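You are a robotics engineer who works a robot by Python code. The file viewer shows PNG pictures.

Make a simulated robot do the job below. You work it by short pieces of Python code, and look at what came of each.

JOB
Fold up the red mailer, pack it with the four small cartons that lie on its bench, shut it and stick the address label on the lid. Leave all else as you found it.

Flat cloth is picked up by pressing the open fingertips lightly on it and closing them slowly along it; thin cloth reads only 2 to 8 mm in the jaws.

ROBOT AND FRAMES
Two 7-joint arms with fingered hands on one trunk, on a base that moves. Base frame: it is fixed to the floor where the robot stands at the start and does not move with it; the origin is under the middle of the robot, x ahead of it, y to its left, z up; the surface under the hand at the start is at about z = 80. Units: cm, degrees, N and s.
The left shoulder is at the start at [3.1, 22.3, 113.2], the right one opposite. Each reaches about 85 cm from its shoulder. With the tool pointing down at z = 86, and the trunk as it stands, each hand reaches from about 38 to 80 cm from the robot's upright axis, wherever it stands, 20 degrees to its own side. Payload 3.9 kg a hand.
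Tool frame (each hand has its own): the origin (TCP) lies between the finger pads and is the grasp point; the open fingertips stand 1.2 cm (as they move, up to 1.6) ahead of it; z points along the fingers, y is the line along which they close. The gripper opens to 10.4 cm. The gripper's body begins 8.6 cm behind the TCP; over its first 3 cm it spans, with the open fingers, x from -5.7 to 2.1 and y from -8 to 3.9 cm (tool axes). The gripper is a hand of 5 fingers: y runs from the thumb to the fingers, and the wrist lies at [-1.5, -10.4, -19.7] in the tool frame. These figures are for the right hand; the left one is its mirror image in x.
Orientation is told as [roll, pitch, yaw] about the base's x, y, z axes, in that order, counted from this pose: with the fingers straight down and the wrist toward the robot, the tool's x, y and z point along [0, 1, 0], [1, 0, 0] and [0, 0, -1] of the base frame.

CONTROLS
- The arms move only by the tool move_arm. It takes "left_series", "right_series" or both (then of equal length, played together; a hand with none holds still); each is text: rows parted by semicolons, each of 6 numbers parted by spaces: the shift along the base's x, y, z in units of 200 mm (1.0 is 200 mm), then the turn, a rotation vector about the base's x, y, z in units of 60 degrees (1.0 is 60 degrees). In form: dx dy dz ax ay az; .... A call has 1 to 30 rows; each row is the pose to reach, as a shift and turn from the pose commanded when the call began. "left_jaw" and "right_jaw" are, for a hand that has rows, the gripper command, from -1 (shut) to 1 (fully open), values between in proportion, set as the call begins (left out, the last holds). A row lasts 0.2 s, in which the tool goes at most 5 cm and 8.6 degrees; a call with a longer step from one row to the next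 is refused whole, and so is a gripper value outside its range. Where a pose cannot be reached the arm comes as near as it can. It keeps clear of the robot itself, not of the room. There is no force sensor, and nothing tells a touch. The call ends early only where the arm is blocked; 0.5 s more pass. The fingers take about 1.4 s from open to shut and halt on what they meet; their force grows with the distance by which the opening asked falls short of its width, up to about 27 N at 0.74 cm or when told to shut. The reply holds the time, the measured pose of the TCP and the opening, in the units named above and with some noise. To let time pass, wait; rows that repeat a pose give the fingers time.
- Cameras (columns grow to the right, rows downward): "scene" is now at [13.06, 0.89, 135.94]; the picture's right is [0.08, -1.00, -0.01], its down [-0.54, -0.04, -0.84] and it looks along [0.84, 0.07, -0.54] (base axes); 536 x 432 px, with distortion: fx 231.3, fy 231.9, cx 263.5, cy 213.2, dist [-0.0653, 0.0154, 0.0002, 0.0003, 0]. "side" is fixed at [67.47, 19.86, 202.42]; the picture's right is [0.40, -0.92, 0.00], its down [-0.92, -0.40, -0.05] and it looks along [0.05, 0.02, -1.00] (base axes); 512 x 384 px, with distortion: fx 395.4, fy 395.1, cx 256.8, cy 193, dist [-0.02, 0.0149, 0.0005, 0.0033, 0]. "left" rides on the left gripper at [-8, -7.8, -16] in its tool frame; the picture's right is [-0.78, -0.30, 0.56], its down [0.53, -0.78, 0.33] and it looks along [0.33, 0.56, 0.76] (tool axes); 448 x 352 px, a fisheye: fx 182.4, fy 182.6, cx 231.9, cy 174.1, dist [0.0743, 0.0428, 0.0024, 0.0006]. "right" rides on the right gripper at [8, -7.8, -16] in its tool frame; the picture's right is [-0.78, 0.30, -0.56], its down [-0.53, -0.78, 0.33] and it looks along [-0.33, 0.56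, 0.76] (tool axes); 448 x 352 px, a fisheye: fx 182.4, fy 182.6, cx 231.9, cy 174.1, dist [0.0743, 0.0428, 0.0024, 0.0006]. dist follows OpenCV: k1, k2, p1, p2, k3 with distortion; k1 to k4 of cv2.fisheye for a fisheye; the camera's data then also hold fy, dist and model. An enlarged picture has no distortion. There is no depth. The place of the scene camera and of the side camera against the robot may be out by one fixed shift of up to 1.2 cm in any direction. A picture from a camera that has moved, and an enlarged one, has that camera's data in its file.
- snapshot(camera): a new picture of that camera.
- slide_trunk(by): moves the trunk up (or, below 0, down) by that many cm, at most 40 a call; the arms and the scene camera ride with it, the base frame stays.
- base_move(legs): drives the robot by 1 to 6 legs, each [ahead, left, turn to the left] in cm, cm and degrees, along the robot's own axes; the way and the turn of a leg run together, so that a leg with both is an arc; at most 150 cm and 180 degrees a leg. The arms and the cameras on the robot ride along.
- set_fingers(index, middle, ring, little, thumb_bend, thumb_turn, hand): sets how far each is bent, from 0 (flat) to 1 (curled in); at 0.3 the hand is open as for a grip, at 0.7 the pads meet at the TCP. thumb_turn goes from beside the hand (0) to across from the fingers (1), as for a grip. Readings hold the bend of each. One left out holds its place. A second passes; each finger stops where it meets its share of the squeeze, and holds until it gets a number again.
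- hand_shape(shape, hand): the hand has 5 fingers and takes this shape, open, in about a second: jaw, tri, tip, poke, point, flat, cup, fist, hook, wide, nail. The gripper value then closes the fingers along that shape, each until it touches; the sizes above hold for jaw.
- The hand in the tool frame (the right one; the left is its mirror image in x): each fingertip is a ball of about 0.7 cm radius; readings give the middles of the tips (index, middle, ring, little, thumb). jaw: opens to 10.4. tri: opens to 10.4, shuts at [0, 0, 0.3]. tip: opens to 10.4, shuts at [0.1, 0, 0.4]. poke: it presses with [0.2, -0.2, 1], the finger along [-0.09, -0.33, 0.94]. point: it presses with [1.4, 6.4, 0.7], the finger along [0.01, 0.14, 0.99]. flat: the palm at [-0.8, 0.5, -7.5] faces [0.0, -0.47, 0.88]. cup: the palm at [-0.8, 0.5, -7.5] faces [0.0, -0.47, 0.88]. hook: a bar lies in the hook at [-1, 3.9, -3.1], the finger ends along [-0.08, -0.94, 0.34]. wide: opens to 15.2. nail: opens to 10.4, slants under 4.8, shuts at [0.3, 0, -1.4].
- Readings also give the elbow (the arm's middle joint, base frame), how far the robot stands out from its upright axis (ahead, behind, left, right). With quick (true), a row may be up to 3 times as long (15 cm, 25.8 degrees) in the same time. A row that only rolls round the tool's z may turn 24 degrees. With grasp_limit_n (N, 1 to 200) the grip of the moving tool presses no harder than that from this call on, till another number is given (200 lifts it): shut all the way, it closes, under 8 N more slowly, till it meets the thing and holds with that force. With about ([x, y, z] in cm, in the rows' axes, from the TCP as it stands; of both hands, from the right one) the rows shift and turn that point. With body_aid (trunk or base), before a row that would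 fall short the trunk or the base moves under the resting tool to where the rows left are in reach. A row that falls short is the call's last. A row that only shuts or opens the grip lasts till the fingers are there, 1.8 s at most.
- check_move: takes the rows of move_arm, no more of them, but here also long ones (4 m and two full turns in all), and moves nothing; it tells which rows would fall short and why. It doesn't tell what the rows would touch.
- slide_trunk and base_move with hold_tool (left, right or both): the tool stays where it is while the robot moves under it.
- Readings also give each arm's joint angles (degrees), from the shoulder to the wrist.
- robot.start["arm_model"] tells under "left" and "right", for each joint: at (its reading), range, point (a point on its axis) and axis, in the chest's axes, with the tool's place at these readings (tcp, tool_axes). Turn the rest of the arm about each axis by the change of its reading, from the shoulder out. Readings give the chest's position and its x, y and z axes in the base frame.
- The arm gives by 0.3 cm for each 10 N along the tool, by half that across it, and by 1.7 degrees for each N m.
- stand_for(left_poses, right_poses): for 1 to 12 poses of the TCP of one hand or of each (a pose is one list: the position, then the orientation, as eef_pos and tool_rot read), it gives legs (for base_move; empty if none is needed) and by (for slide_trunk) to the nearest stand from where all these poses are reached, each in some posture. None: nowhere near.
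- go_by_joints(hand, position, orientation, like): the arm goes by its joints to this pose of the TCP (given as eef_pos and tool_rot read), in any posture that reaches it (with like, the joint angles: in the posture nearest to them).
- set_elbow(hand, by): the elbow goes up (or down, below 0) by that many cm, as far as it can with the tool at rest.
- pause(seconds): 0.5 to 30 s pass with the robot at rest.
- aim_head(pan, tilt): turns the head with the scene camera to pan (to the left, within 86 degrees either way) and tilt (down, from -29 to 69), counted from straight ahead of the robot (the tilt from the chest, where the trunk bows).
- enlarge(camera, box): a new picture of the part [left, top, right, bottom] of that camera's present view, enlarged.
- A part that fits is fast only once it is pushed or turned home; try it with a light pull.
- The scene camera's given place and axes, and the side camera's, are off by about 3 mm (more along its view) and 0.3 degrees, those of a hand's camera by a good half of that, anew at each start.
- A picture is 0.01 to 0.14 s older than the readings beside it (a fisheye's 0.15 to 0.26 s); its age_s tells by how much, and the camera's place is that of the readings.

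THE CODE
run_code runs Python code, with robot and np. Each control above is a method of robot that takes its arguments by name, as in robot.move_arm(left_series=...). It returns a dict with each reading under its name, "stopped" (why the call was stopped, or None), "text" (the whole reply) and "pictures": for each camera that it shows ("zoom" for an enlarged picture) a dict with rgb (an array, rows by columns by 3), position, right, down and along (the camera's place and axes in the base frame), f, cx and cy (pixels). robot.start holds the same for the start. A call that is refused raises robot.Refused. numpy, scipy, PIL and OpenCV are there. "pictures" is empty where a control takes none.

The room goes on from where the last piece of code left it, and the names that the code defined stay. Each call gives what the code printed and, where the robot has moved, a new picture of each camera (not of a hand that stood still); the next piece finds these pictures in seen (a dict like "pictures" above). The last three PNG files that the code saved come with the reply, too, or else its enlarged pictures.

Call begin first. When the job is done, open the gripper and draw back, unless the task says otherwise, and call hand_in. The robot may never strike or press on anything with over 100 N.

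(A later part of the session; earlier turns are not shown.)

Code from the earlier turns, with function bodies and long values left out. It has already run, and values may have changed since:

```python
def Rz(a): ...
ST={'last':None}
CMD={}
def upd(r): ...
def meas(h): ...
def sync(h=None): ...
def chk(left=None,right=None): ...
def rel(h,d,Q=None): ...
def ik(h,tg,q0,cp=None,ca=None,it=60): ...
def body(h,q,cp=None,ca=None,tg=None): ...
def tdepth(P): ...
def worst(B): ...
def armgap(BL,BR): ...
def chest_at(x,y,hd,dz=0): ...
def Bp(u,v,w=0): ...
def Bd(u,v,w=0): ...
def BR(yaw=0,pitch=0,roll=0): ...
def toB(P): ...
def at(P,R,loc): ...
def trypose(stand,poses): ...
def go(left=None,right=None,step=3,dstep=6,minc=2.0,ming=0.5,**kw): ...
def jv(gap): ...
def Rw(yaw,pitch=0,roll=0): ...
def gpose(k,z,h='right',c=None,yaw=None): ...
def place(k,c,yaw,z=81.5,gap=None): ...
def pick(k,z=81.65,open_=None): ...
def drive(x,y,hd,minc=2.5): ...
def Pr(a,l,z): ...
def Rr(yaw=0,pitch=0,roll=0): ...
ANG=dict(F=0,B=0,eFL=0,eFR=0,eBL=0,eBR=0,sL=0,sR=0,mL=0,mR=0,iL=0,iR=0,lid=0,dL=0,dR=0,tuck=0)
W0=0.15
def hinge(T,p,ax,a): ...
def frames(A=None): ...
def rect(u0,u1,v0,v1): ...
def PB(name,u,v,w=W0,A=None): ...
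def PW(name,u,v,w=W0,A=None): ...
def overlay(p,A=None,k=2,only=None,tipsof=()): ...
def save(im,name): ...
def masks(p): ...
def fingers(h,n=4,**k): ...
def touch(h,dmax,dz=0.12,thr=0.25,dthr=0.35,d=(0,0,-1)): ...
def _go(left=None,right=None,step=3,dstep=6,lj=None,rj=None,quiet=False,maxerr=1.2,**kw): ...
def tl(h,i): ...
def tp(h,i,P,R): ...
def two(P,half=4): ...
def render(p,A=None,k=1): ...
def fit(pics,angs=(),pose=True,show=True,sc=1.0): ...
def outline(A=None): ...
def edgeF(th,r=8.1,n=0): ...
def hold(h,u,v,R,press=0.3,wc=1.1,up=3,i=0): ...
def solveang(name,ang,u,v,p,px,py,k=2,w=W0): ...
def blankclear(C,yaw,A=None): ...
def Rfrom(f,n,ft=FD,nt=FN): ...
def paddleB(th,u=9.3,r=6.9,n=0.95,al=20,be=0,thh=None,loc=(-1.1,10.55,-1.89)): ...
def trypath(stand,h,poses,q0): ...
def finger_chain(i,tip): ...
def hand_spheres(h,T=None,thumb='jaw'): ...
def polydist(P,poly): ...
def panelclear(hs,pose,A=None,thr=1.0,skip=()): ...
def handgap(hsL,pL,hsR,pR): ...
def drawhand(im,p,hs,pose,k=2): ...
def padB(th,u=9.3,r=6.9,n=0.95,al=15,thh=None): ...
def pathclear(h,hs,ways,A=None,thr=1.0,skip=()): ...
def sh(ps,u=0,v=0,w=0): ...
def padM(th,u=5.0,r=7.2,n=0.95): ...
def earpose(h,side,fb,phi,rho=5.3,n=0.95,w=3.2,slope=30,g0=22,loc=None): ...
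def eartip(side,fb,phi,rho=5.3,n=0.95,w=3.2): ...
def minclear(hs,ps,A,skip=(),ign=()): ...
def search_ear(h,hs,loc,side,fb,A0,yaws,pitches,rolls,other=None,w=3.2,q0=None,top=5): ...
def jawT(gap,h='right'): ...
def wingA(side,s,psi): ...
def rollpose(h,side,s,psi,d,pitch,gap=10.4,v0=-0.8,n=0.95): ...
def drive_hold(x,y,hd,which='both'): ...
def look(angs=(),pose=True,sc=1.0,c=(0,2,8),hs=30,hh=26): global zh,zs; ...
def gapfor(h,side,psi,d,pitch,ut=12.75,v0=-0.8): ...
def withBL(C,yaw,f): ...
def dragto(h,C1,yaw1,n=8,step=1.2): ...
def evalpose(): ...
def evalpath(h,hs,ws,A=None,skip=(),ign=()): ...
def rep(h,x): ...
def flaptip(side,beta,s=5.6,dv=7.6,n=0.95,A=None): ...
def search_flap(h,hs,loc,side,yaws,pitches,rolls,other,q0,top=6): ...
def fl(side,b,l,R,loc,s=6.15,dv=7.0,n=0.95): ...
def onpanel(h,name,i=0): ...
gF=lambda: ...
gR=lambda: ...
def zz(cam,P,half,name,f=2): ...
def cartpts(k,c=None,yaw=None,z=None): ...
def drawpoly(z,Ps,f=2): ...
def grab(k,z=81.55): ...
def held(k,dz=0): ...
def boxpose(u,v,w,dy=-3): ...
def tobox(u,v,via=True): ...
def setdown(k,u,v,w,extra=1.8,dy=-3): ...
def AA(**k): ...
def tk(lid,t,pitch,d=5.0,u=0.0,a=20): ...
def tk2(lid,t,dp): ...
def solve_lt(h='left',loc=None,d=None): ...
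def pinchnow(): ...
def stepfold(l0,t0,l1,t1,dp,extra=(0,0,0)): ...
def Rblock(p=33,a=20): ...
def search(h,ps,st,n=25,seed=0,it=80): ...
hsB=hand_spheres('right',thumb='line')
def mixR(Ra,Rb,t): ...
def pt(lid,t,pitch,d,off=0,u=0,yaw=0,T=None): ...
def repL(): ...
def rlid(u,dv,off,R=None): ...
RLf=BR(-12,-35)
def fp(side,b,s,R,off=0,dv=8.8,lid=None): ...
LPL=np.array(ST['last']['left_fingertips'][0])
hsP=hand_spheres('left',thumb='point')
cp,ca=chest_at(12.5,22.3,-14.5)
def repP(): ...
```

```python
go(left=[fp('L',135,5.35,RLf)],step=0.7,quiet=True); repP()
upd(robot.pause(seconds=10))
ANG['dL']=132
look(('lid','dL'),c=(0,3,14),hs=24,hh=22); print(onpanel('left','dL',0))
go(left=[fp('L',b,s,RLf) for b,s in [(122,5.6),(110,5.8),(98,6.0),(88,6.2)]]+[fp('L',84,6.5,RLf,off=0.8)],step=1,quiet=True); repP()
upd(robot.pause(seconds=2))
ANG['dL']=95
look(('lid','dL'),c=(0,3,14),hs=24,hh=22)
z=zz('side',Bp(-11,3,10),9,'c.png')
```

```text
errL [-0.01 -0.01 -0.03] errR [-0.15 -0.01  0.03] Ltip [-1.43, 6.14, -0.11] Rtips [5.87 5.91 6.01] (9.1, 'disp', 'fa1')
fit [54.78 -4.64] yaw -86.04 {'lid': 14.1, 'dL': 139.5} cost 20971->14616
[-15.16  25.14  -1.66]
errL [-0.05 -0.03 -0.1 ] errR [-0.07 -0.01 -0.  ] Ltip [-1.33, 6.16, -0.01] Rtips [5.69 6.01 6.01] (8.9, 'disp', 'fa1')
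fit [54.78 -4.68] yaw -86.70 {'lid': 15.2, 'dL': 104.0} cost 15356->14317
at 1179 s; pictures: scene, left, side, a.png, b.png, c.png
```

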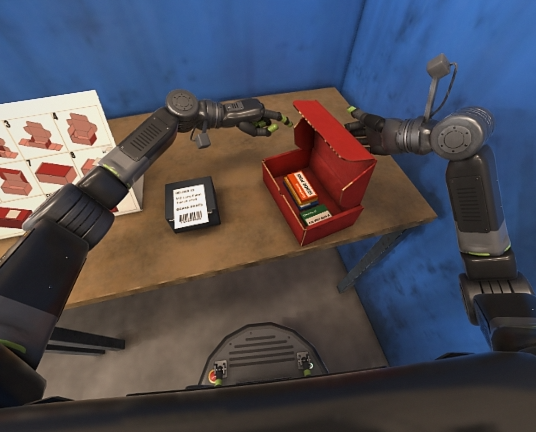

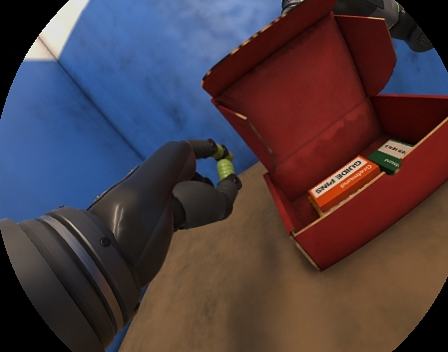

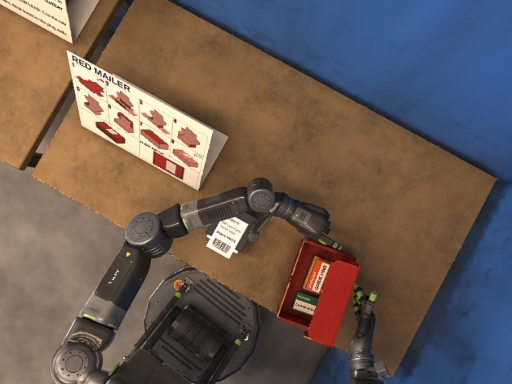

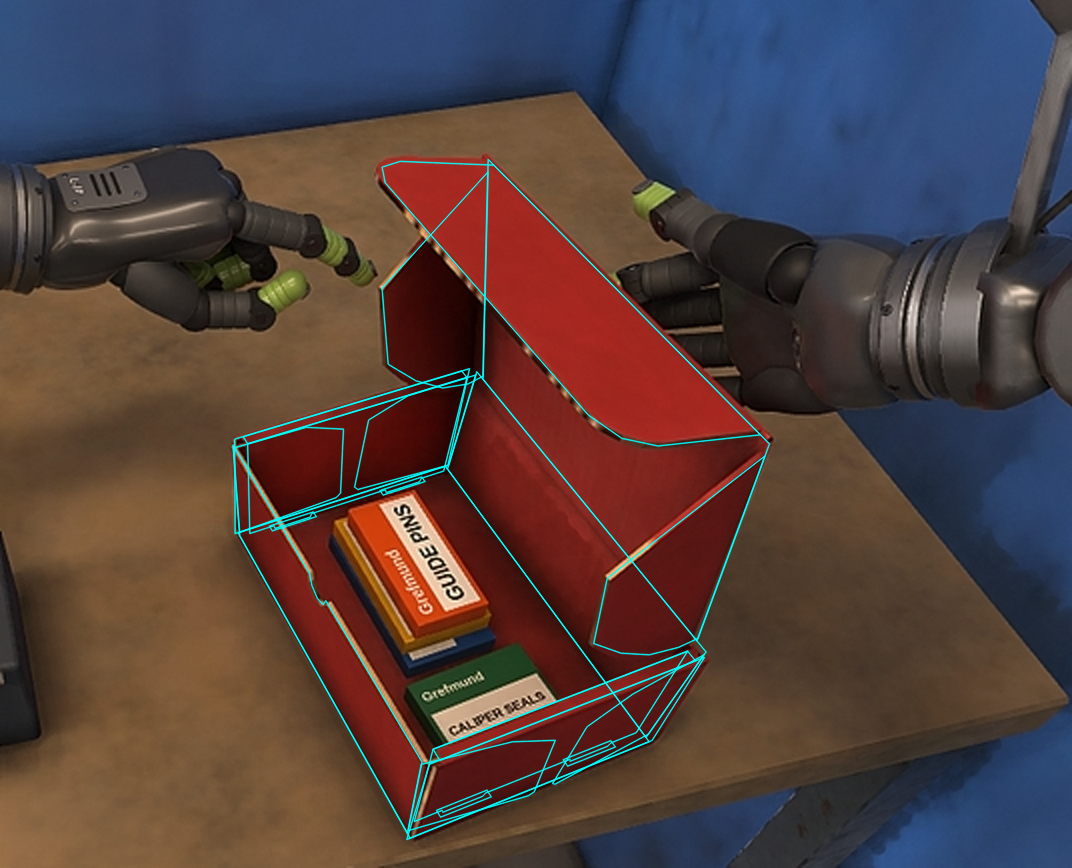

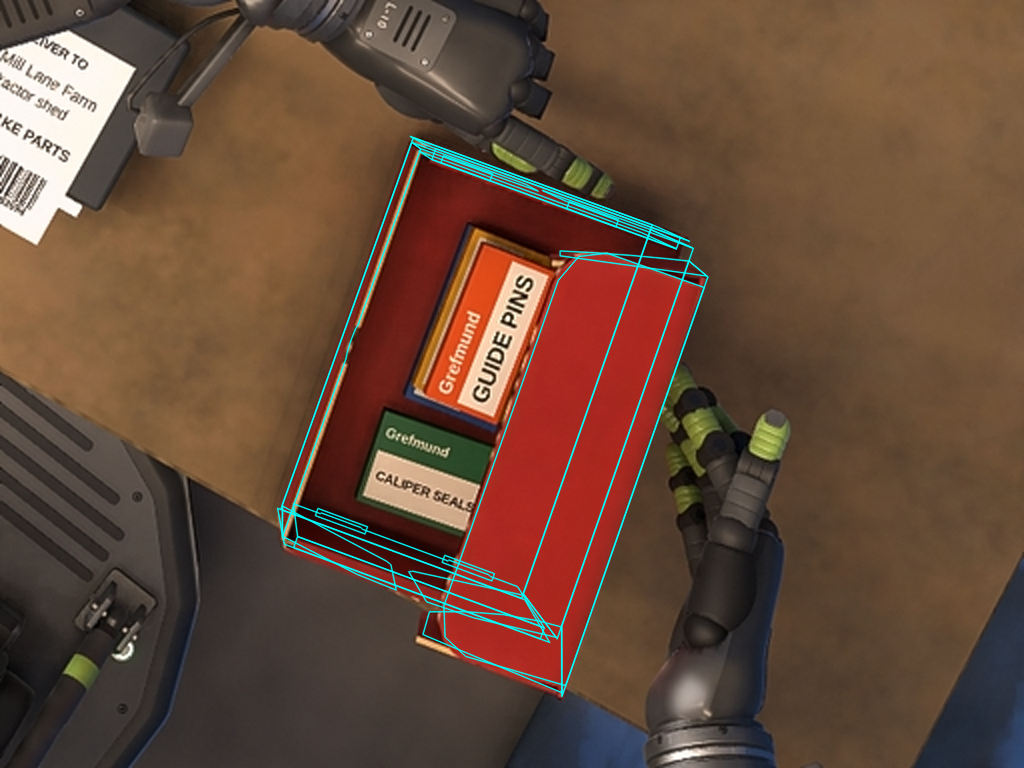

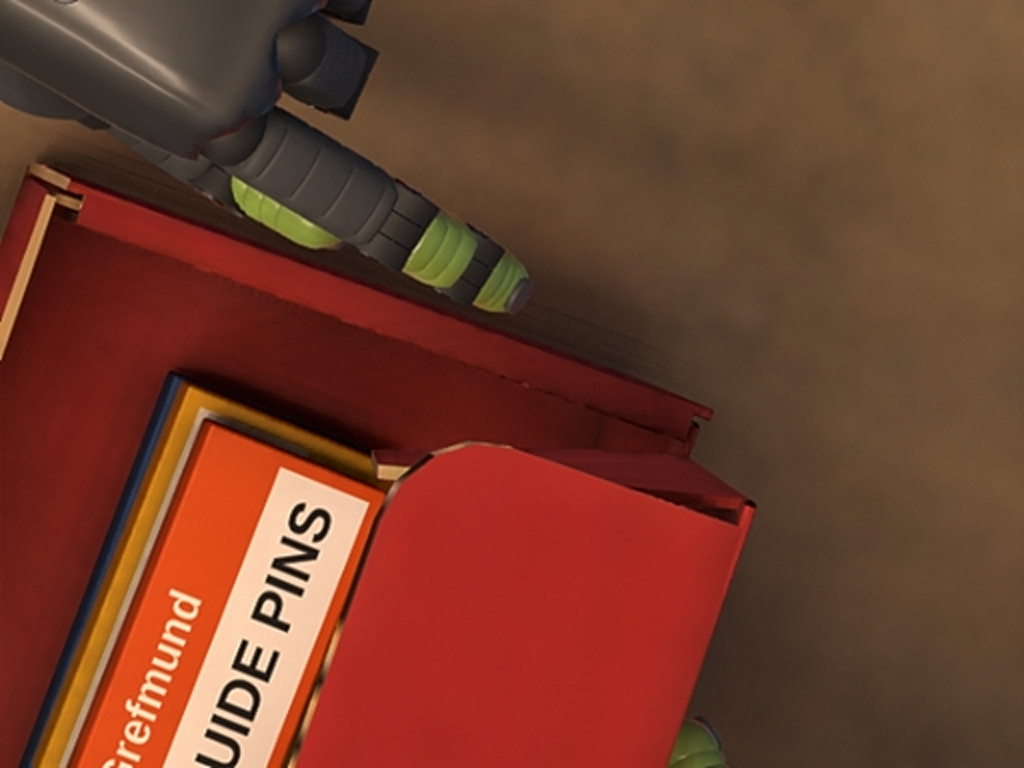

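```python
print(tdepth(np.array([Bp(u,v) for u,v in [(11.8,-7.65),(11.8,7.65)]])))
sync()
TRb=np.array(ST['last']['right_fingertips']); print(onpanel('right','lid',0))
RB=Rblock(50,55)
wr=[sh(CMD['right'],v=1.5),rlid(4,9.5,1.5),rlid(4,9.5,0.0)]
print(evalpath('right',hsB,wr,skip=('indextip','middletip')))
RRf=BR(15,-32)
p1=fp('R',85,6.3,RRf,off=1.3)
wl=[sh(CMD['left'],v=-6,w=2),(Bp(0,-14,17),BR(0,-32)),sh(p1,v=-5,w=1),p1]
print(evalpath('left',hsP,wl)); print(chk(left=wl))
go(right=wr,step=1.5,quiet=True)
go(left=wl)
print(onpanel('left','dR',0),[onpanel('right','lid',i).round(2).tolist() for i in range(3)])
look(('lid','dL'),c=(0,3,14),hs=24,hh=22)
```

```text
[0.18 2.46]
[-5.17 25.3  -0.53]
((-0.2, 'lid', 'ringtip'), (9.1, 'wall', 'elbow'), 0, (22.8, 'h2', 'h2'), array([  9,  43,  14, 137,  65, -79,  98]))
((1.2, 'dR', 'indextip'), (4.6, 'table', 'elbow'), 0, (14.7, 'h2', 'h1'), array([ 51,  17, -73, 130,  12, -62,  43]))
every row is in reach
left fingertips at the last pose, as now bent (base frame): [[41.3, -6.0, 96.2], [40.7, 3.1, 97.4], [42.1, 4.1, 97.6], [43.2, 4.7, 98.0], [39.7, -2.3, 96.8]]
plan {'left': (4.7, 'table', 'elbow')} {'left': 0} (12.9, 'h2', 'h2') {'left': array([ 52,  17, -74, 130,  12, -62,  43])}
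left pos [40.81 -0.94 92.86] rpy [  0.2 -31.9 -72. ] gap 9.60 q [ 53  16 -74 129  12 -62  44] elb [46. 44. 92.] err [-0.22 -0.32  0.05] 0.3deg
right pos [46.89 -9.   99.78] rpy [ 65.7  26.  -42.7] gap 4.75 q [  9  43  14 137  65 -79  98] elb [  8. -23.  90.] err [-0.06 -0.08 -0.04] 0.3deg
base [12.27, 22.21, -14.3] chest [11.55, 22.2, 113.42] t 1184.6 stopped None
  clearance left (5.0, 'table', 'elbow')
[16.68 24.92 -2.28] [[4.12, 25.28, -0.61], [4.82, 23.63, -0.65], [5.89, 22.4, -0.62]]
fit [54.77 -4.62] yaw -86.66 {'lid': 14.8, 'dL': 106.1} cost 11300->11154
at 1185 s; pictures: scene, right, left, side, a.png, b.png
```

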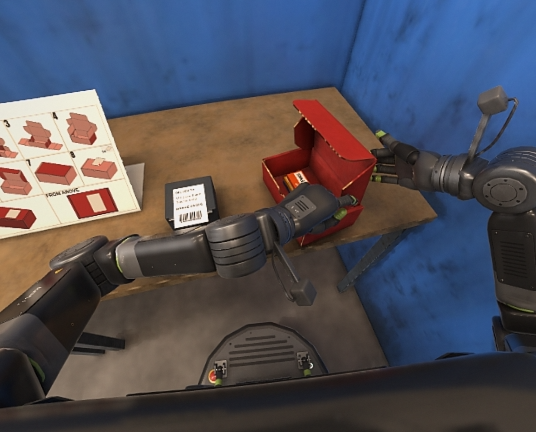

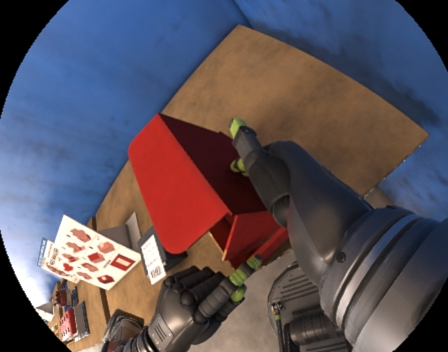

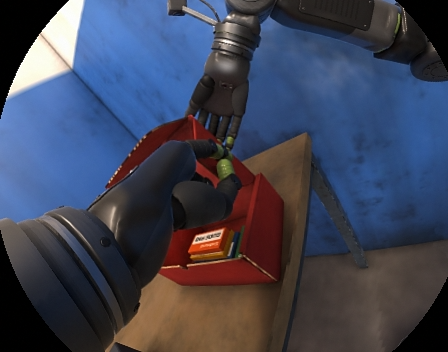

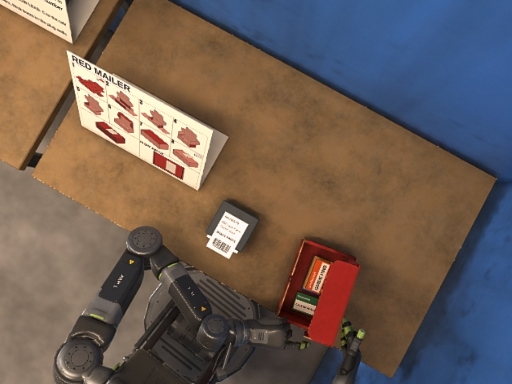

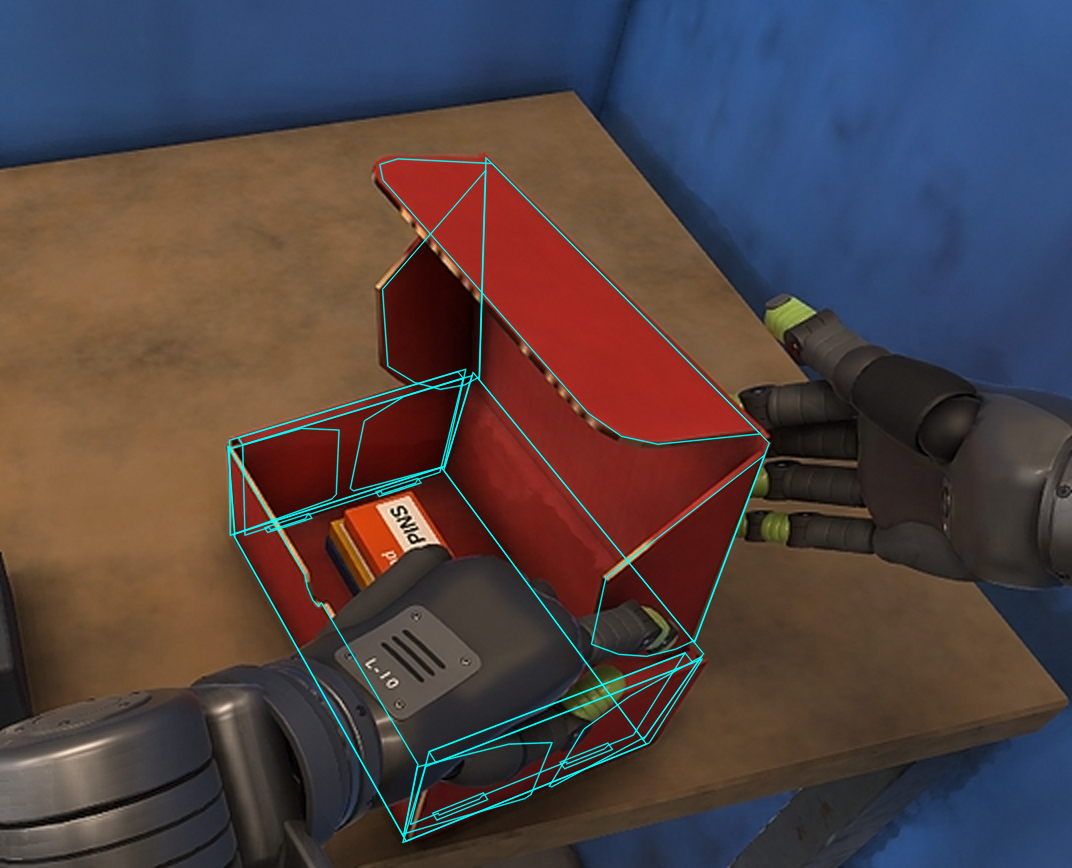

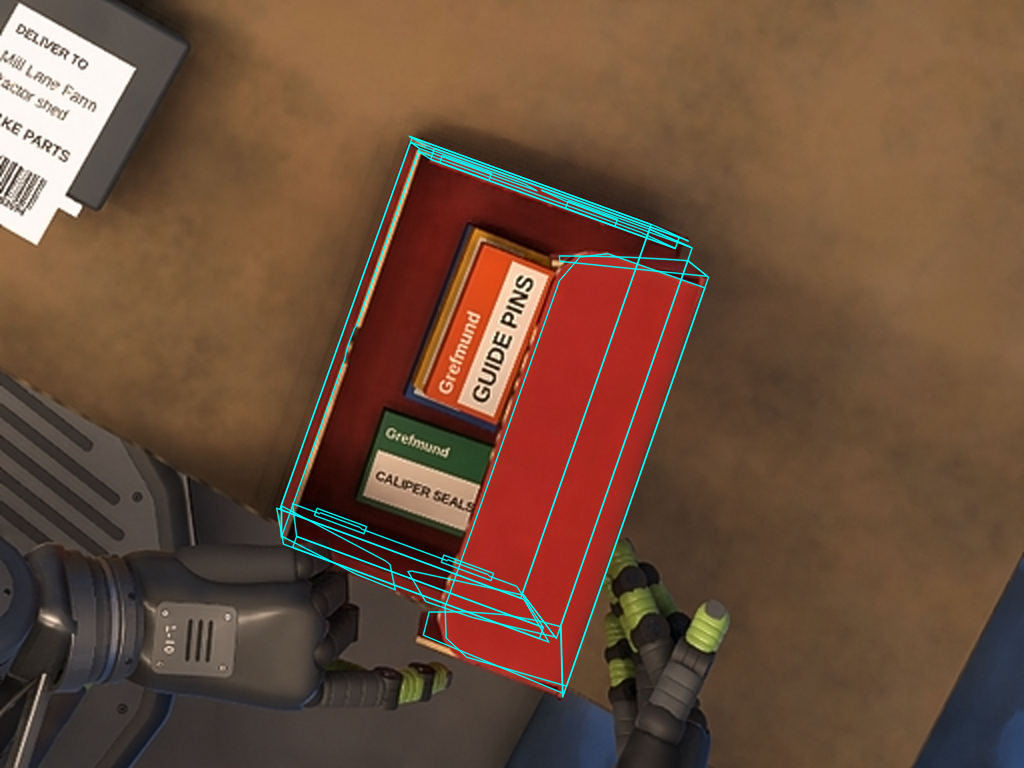

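```python
sync('left')
go(left=[fp('R',b,s,RRf) for b,s in [(85,6.3),(94,6.15),(104,5.95),(114,5.75),(123,5.6)]],step=0.7,quiet=True); repP()
ANG['dR']=121
look(('lid','dR'),c=(0,3,14),hs=24,hh=22); print(onpanel('left','dR',0))
z=zz('right',Bp(9,2,16),9,'c.png')
```

```text
errL [0.   0.42 0.09] errR [-0.06 -0.11 -0.04] Ltip [-1.26, 6.22, 0.05] Rtips [5.6  6.01 6.01] (7.1, 'table', 'elbow')
fit [55.05 -4.75] yaw -85.96 {'lid': 13.9, 'dR': 123.5} cost 13761->11442
[16.77 25.02 -1.26]
at 1187 s; pictures: scene, left, side, a.png, b.png, c.png
```

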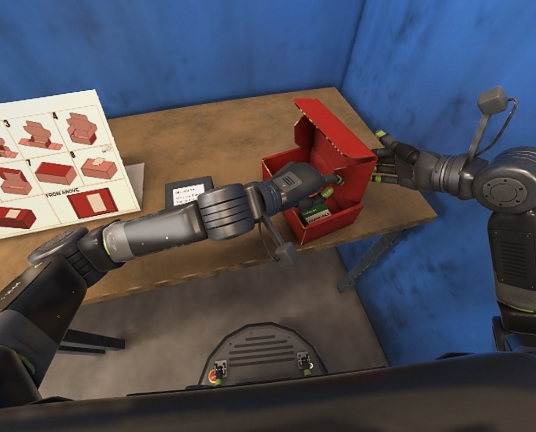

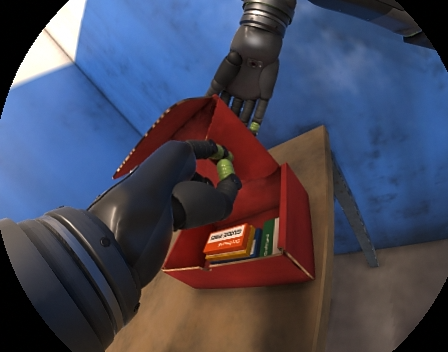

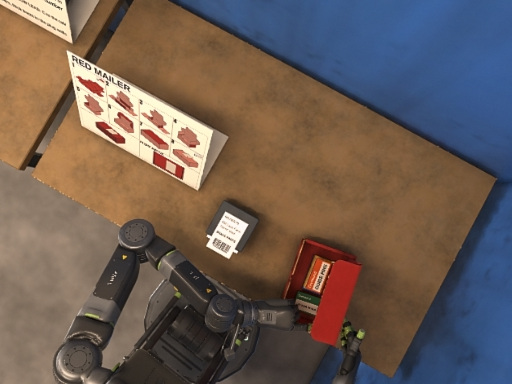

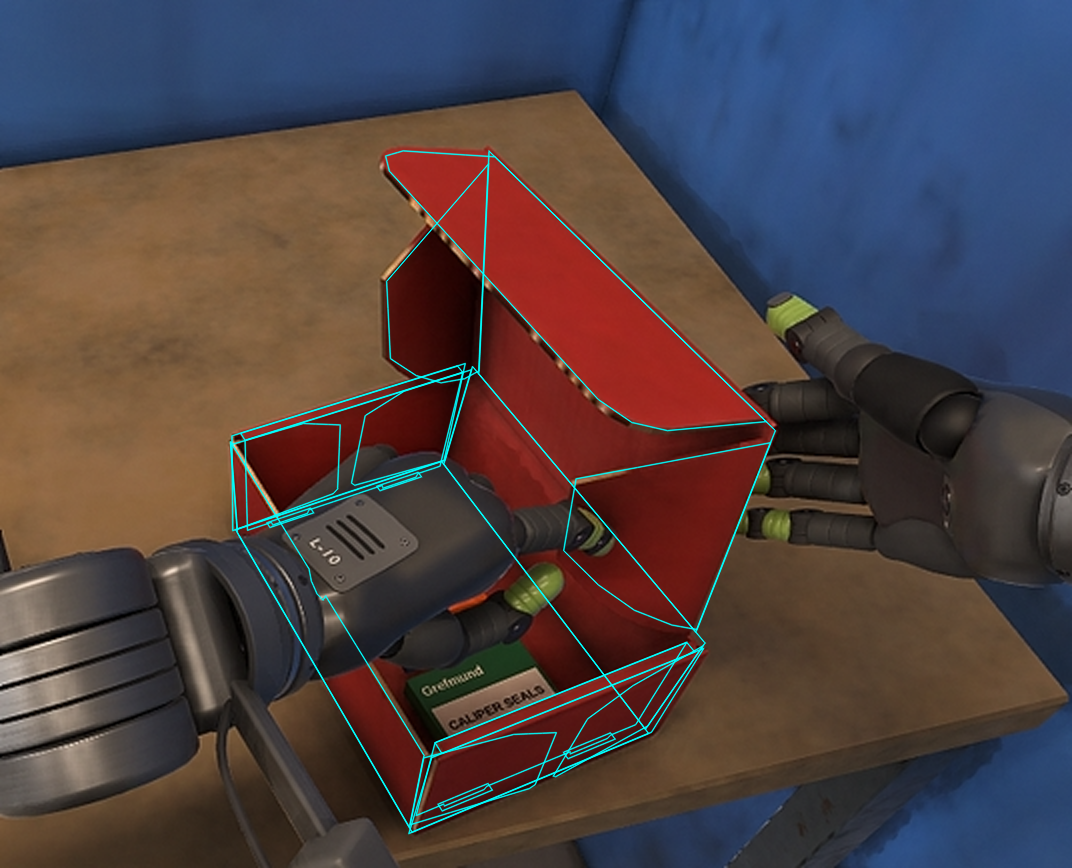

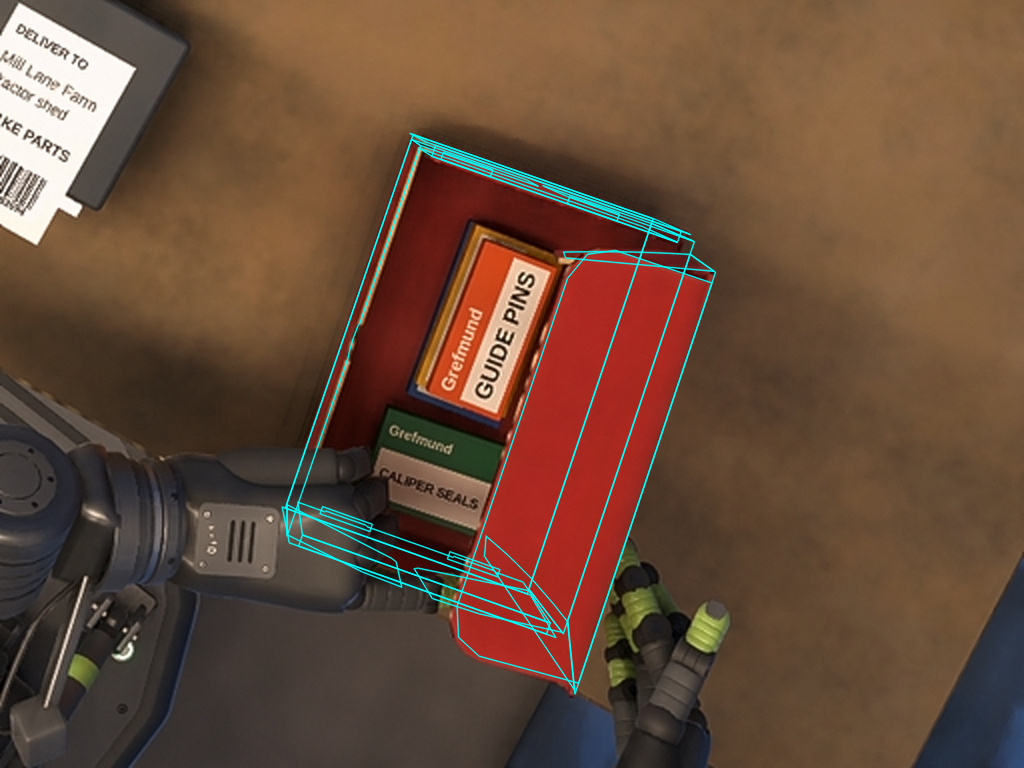

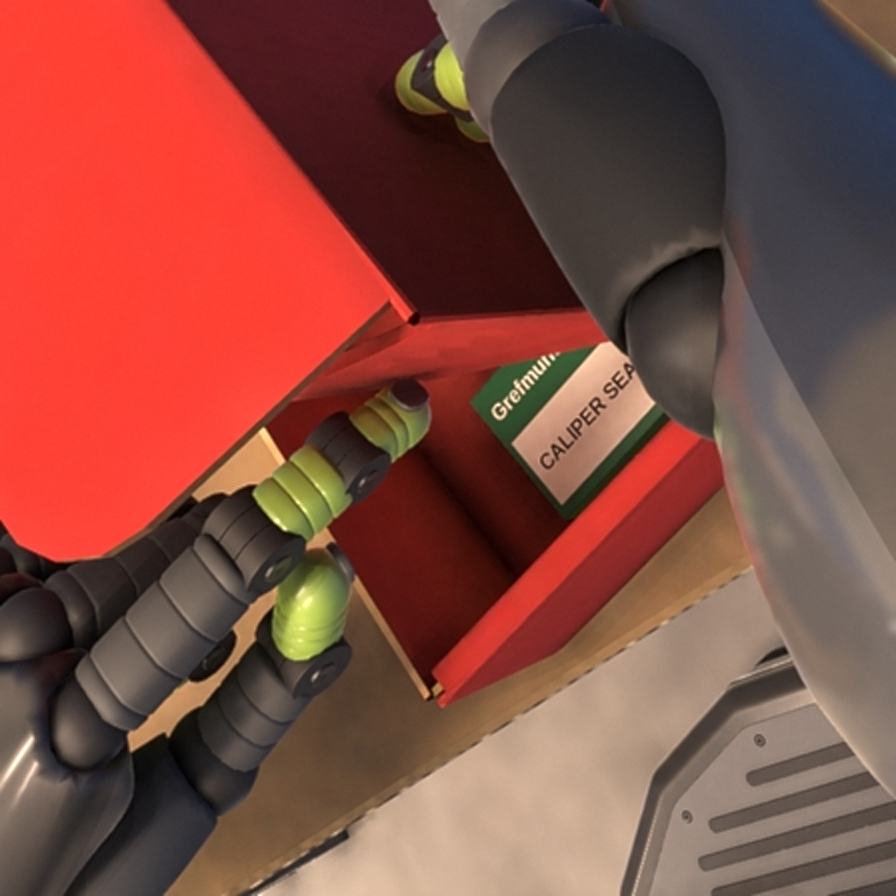

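```python
upd(robot.pause(seconds=7))
go(left=[fp('R',b,s,RRf) for b,s in [(114,5.8),(104,6.0),(94,6.2),(86,6.4)]]+[fp('R',84,6.6,RRf,off=1.0)],step=1,quiet=True); repP()
ANG['dR']=93
look(('lid','dR'),c=(0,3,14),hs=24,hh=22)
z=zz('right',Bp(9,2,16),9,'c.png')
```

```text
errL [ 0.24  0.38 -0.  ] errR [-0.06 -0.09 -0.05] Ltip [-1.42, 6.2, 0.06] Rtips [5.68 5.86 6.01] (5.3, 'table', 'elbow')
fit [55.39 -4.65] yaw -85.51 {'lid': 15.3, 'dR': 92.4} cost 13122->10537
at 1197 s; pictures: scene, left, side, a.png, b.png, c.png
```

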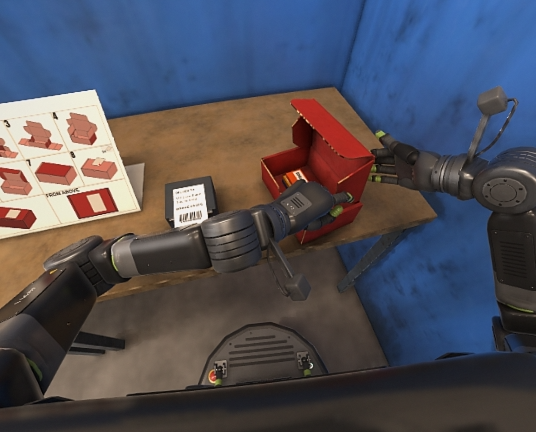

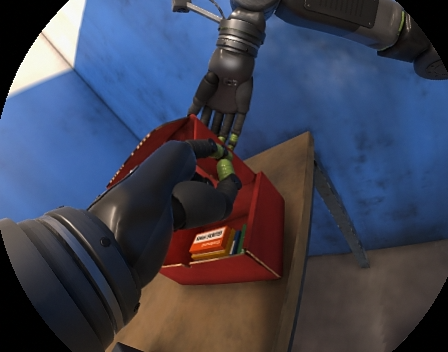

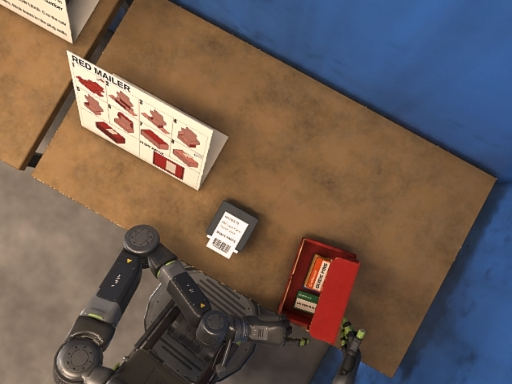

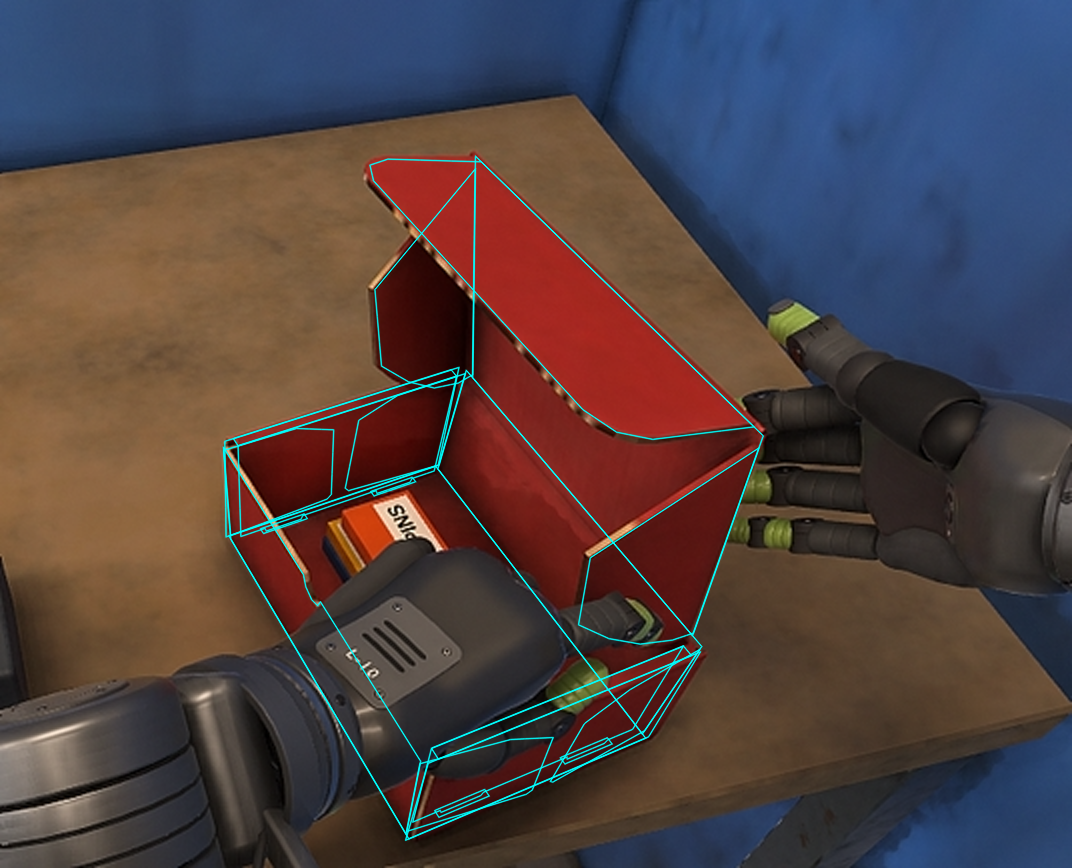

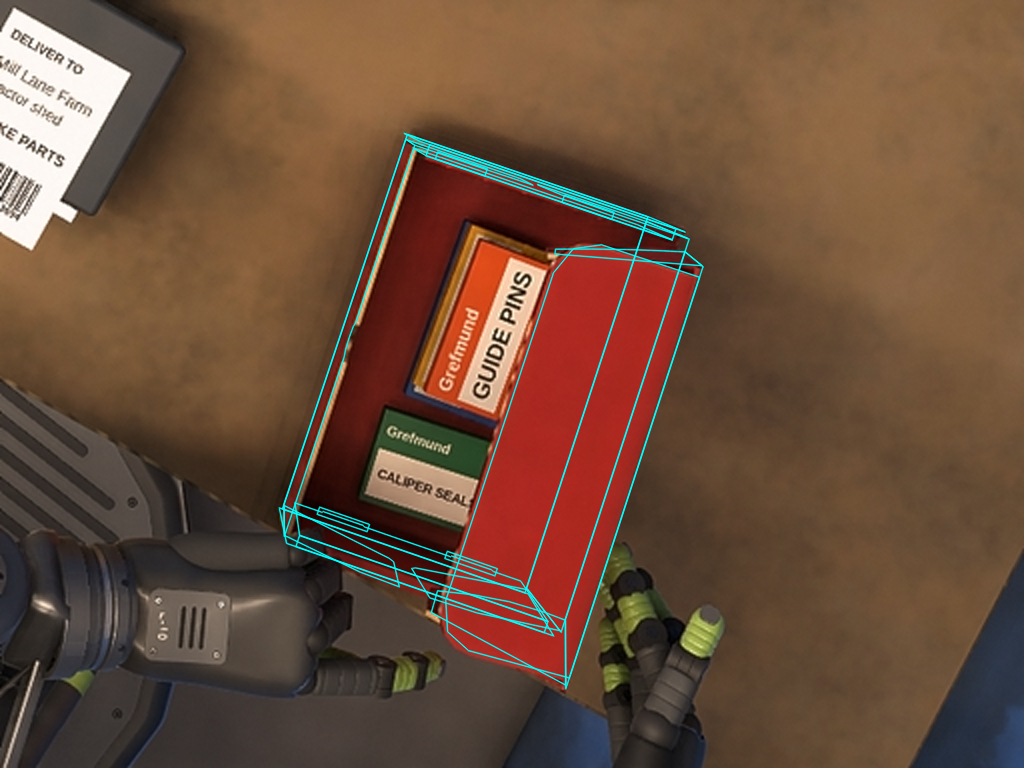

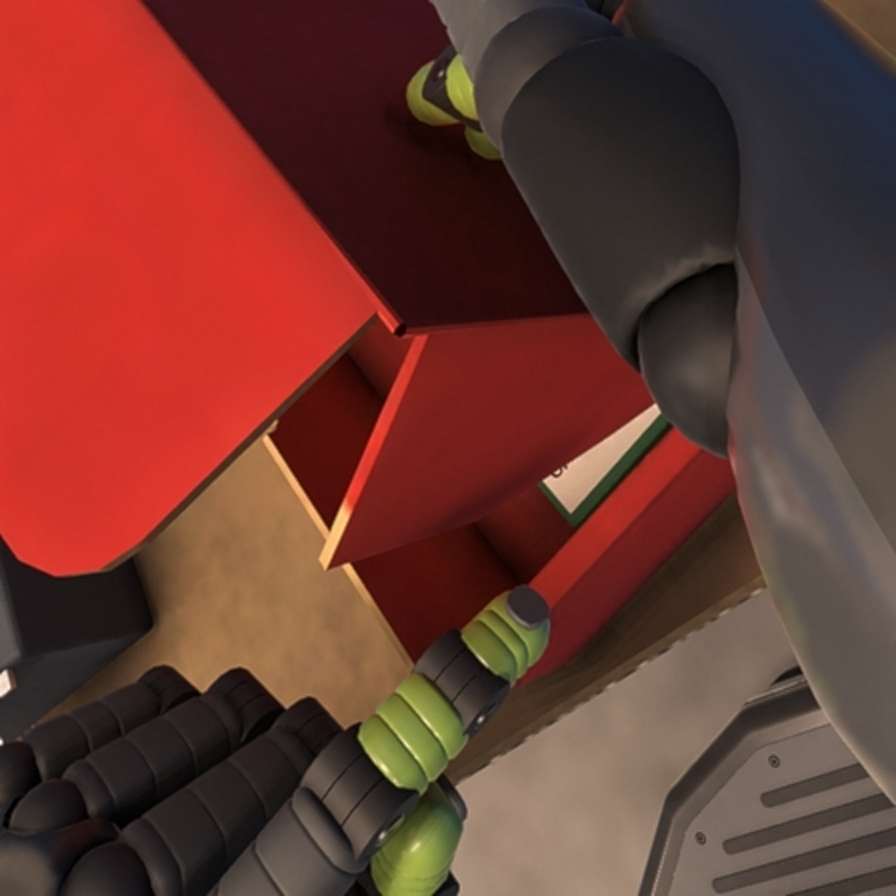

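```python
sync(); ANG['dL']=105
def fpi(b,s,R,off=0,dv=8.8):
    return at(PW('dL',-(10.75+s),15.75+dv,W0+0.87+off,AA(dL=b)),R,LPL)
RLi=BR(14,-33)
p1=fpi(105,5.7,RLi,off=1.2)
wl=[sh(CMD['left'],v=-5,w=2),(Bp(2,-12,16),BR(14,-33)),sh(p1,v=-5,w=1),p1]
print(evalpath('left',hsP,wl))
for b in (105,90,75): print(panelclear(hsP,fpi(b,5.7,RLi),AA(dL=b),thr=2,skip=('indextip','index2')))
go(left=wl,quiet=True); sync('left')
go(left=[fpi(b,s,RLi) for b,s in [(105,5.7),(95,5.6),(85,5.5),(76,5.4)]],step=0.7,quiet=True); repP()
ANG['dL']=80
look(('lid','dL'),c=(0,3,14),hs=24,hh=22); print(onpanel('left','dL',0))
```

```text
((0.8, 'dL', 'indextip'), (5.7, 'table', 'elbow'), 0, (14.8, 'h2', 'h2'), array([ 70,  26, -74,  96,  50, -28,  20]))
{'dL': (-0.0, 'index1')}
{'dL': (0.4, 'index1')}
{'dL': (0.8, 'index1')}
errL [-0.31 -0.2  -0.04] errR [ 0.03  0.01 -0.03] Ltip [-1.42, 6.2, 0.06] Rtips [5.68 5.86 6.01] (10.3, 'disp', 'wrist')
fit [55.31 -4.7 ] yaw -85.44 {'lid': 15.4, 'dL': 81.9} cost 15256->14937
[-15.86  24.82   0.7 ]
at 1202 s; pictures: scene, left, side, a.png, b.png
```

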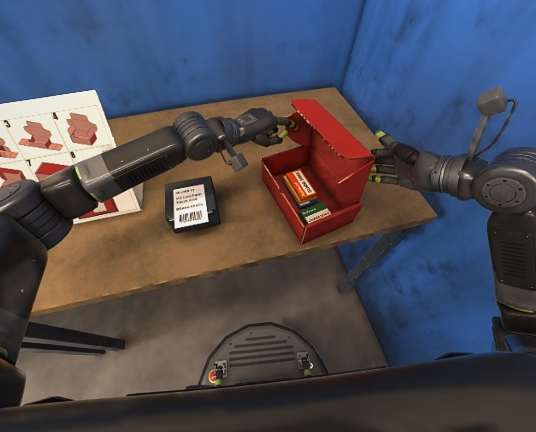

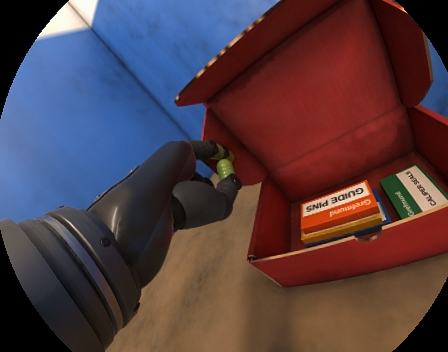

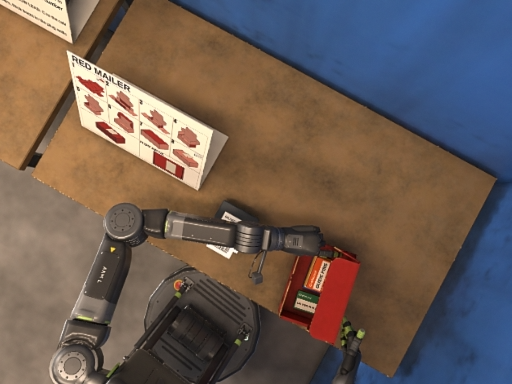

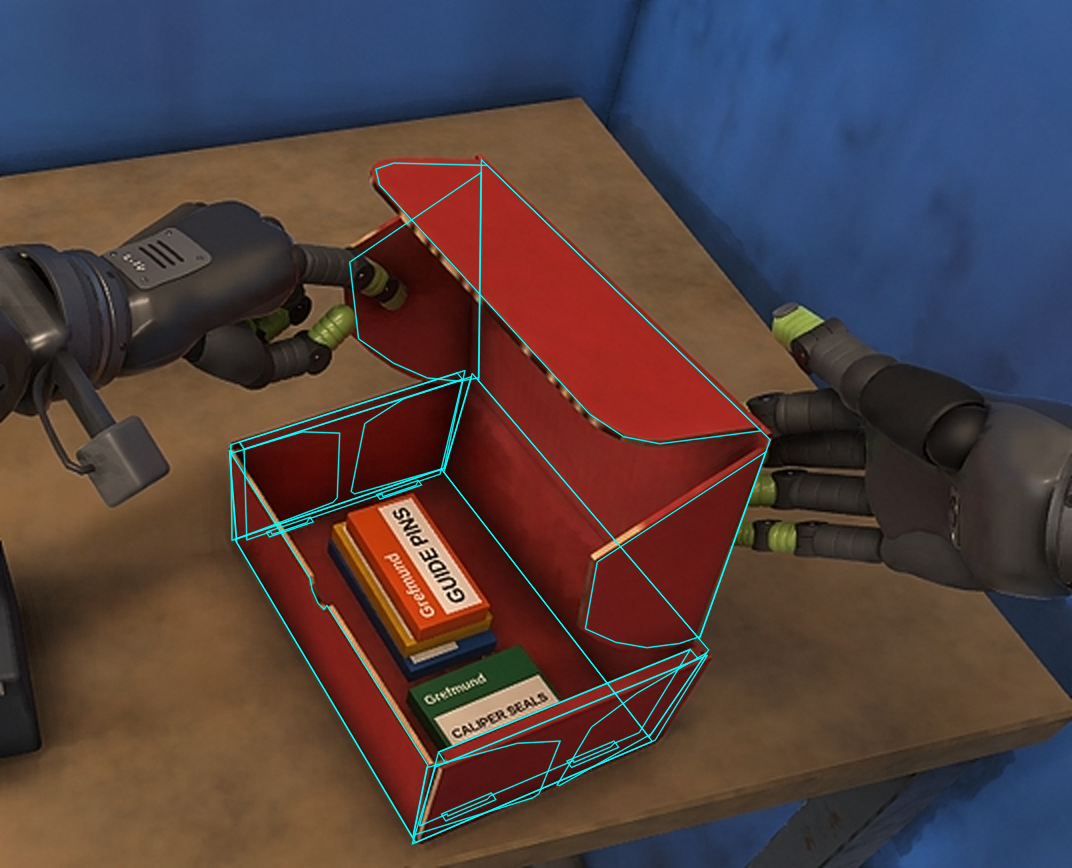

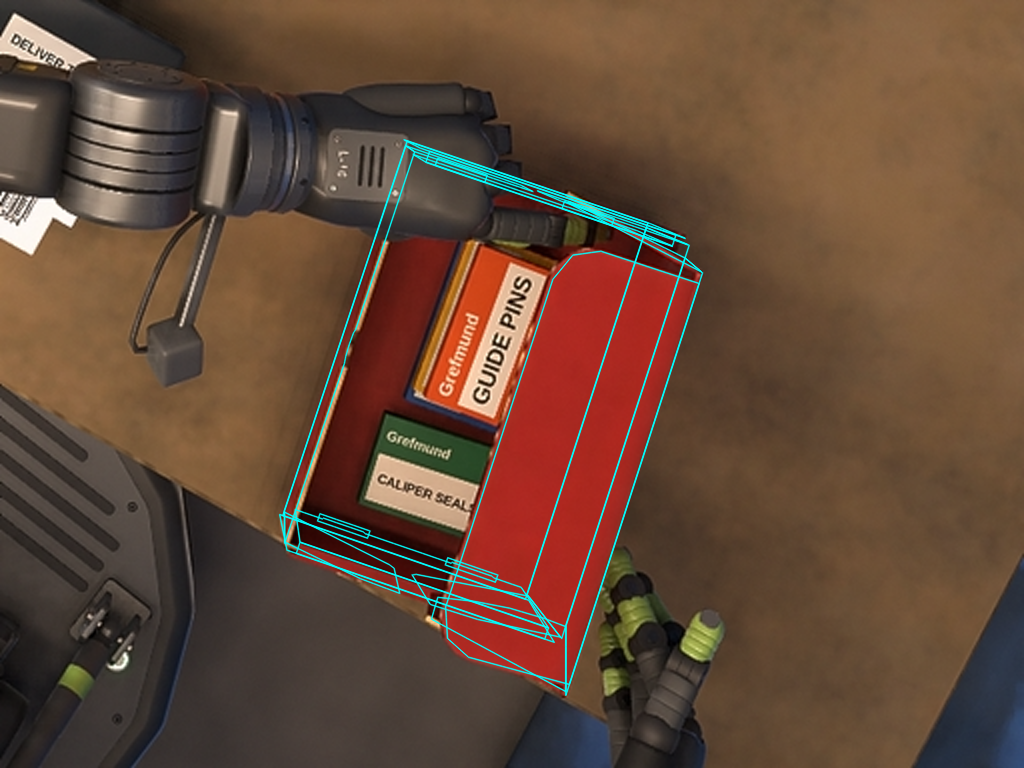

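```python
upd(robot.pause(seconds=8))
go(left=[fpi(b,s,RLi) for b,s in [(88,5.5),(100,5.7)]]+[fpi(105,5.9,RLi,off=1.2)],step=1,quiet=True); repP()
ANG['dL']=97
look(('lid','dL'),c=(0,3,14),hs=24,hh=22)
z=zz('side',Bp(-11,3,10),9,'c.png')
```

```text
errL [-0.12 -0.17  0.12] errR [ 0.03  0.   -0.01] Ltip [-1.4, 6.3, 0.01] Rtips [5.68 5.99 6.01] (9.8, 'disp', 'fa1')
fit [55.33 -4.74] yaw -85.20 {'lid': 14.7, 'dL': 88.0} cost 14713->13795
at 1212 s; pictures: scene, left, side, a.png, b.png, c.png
```

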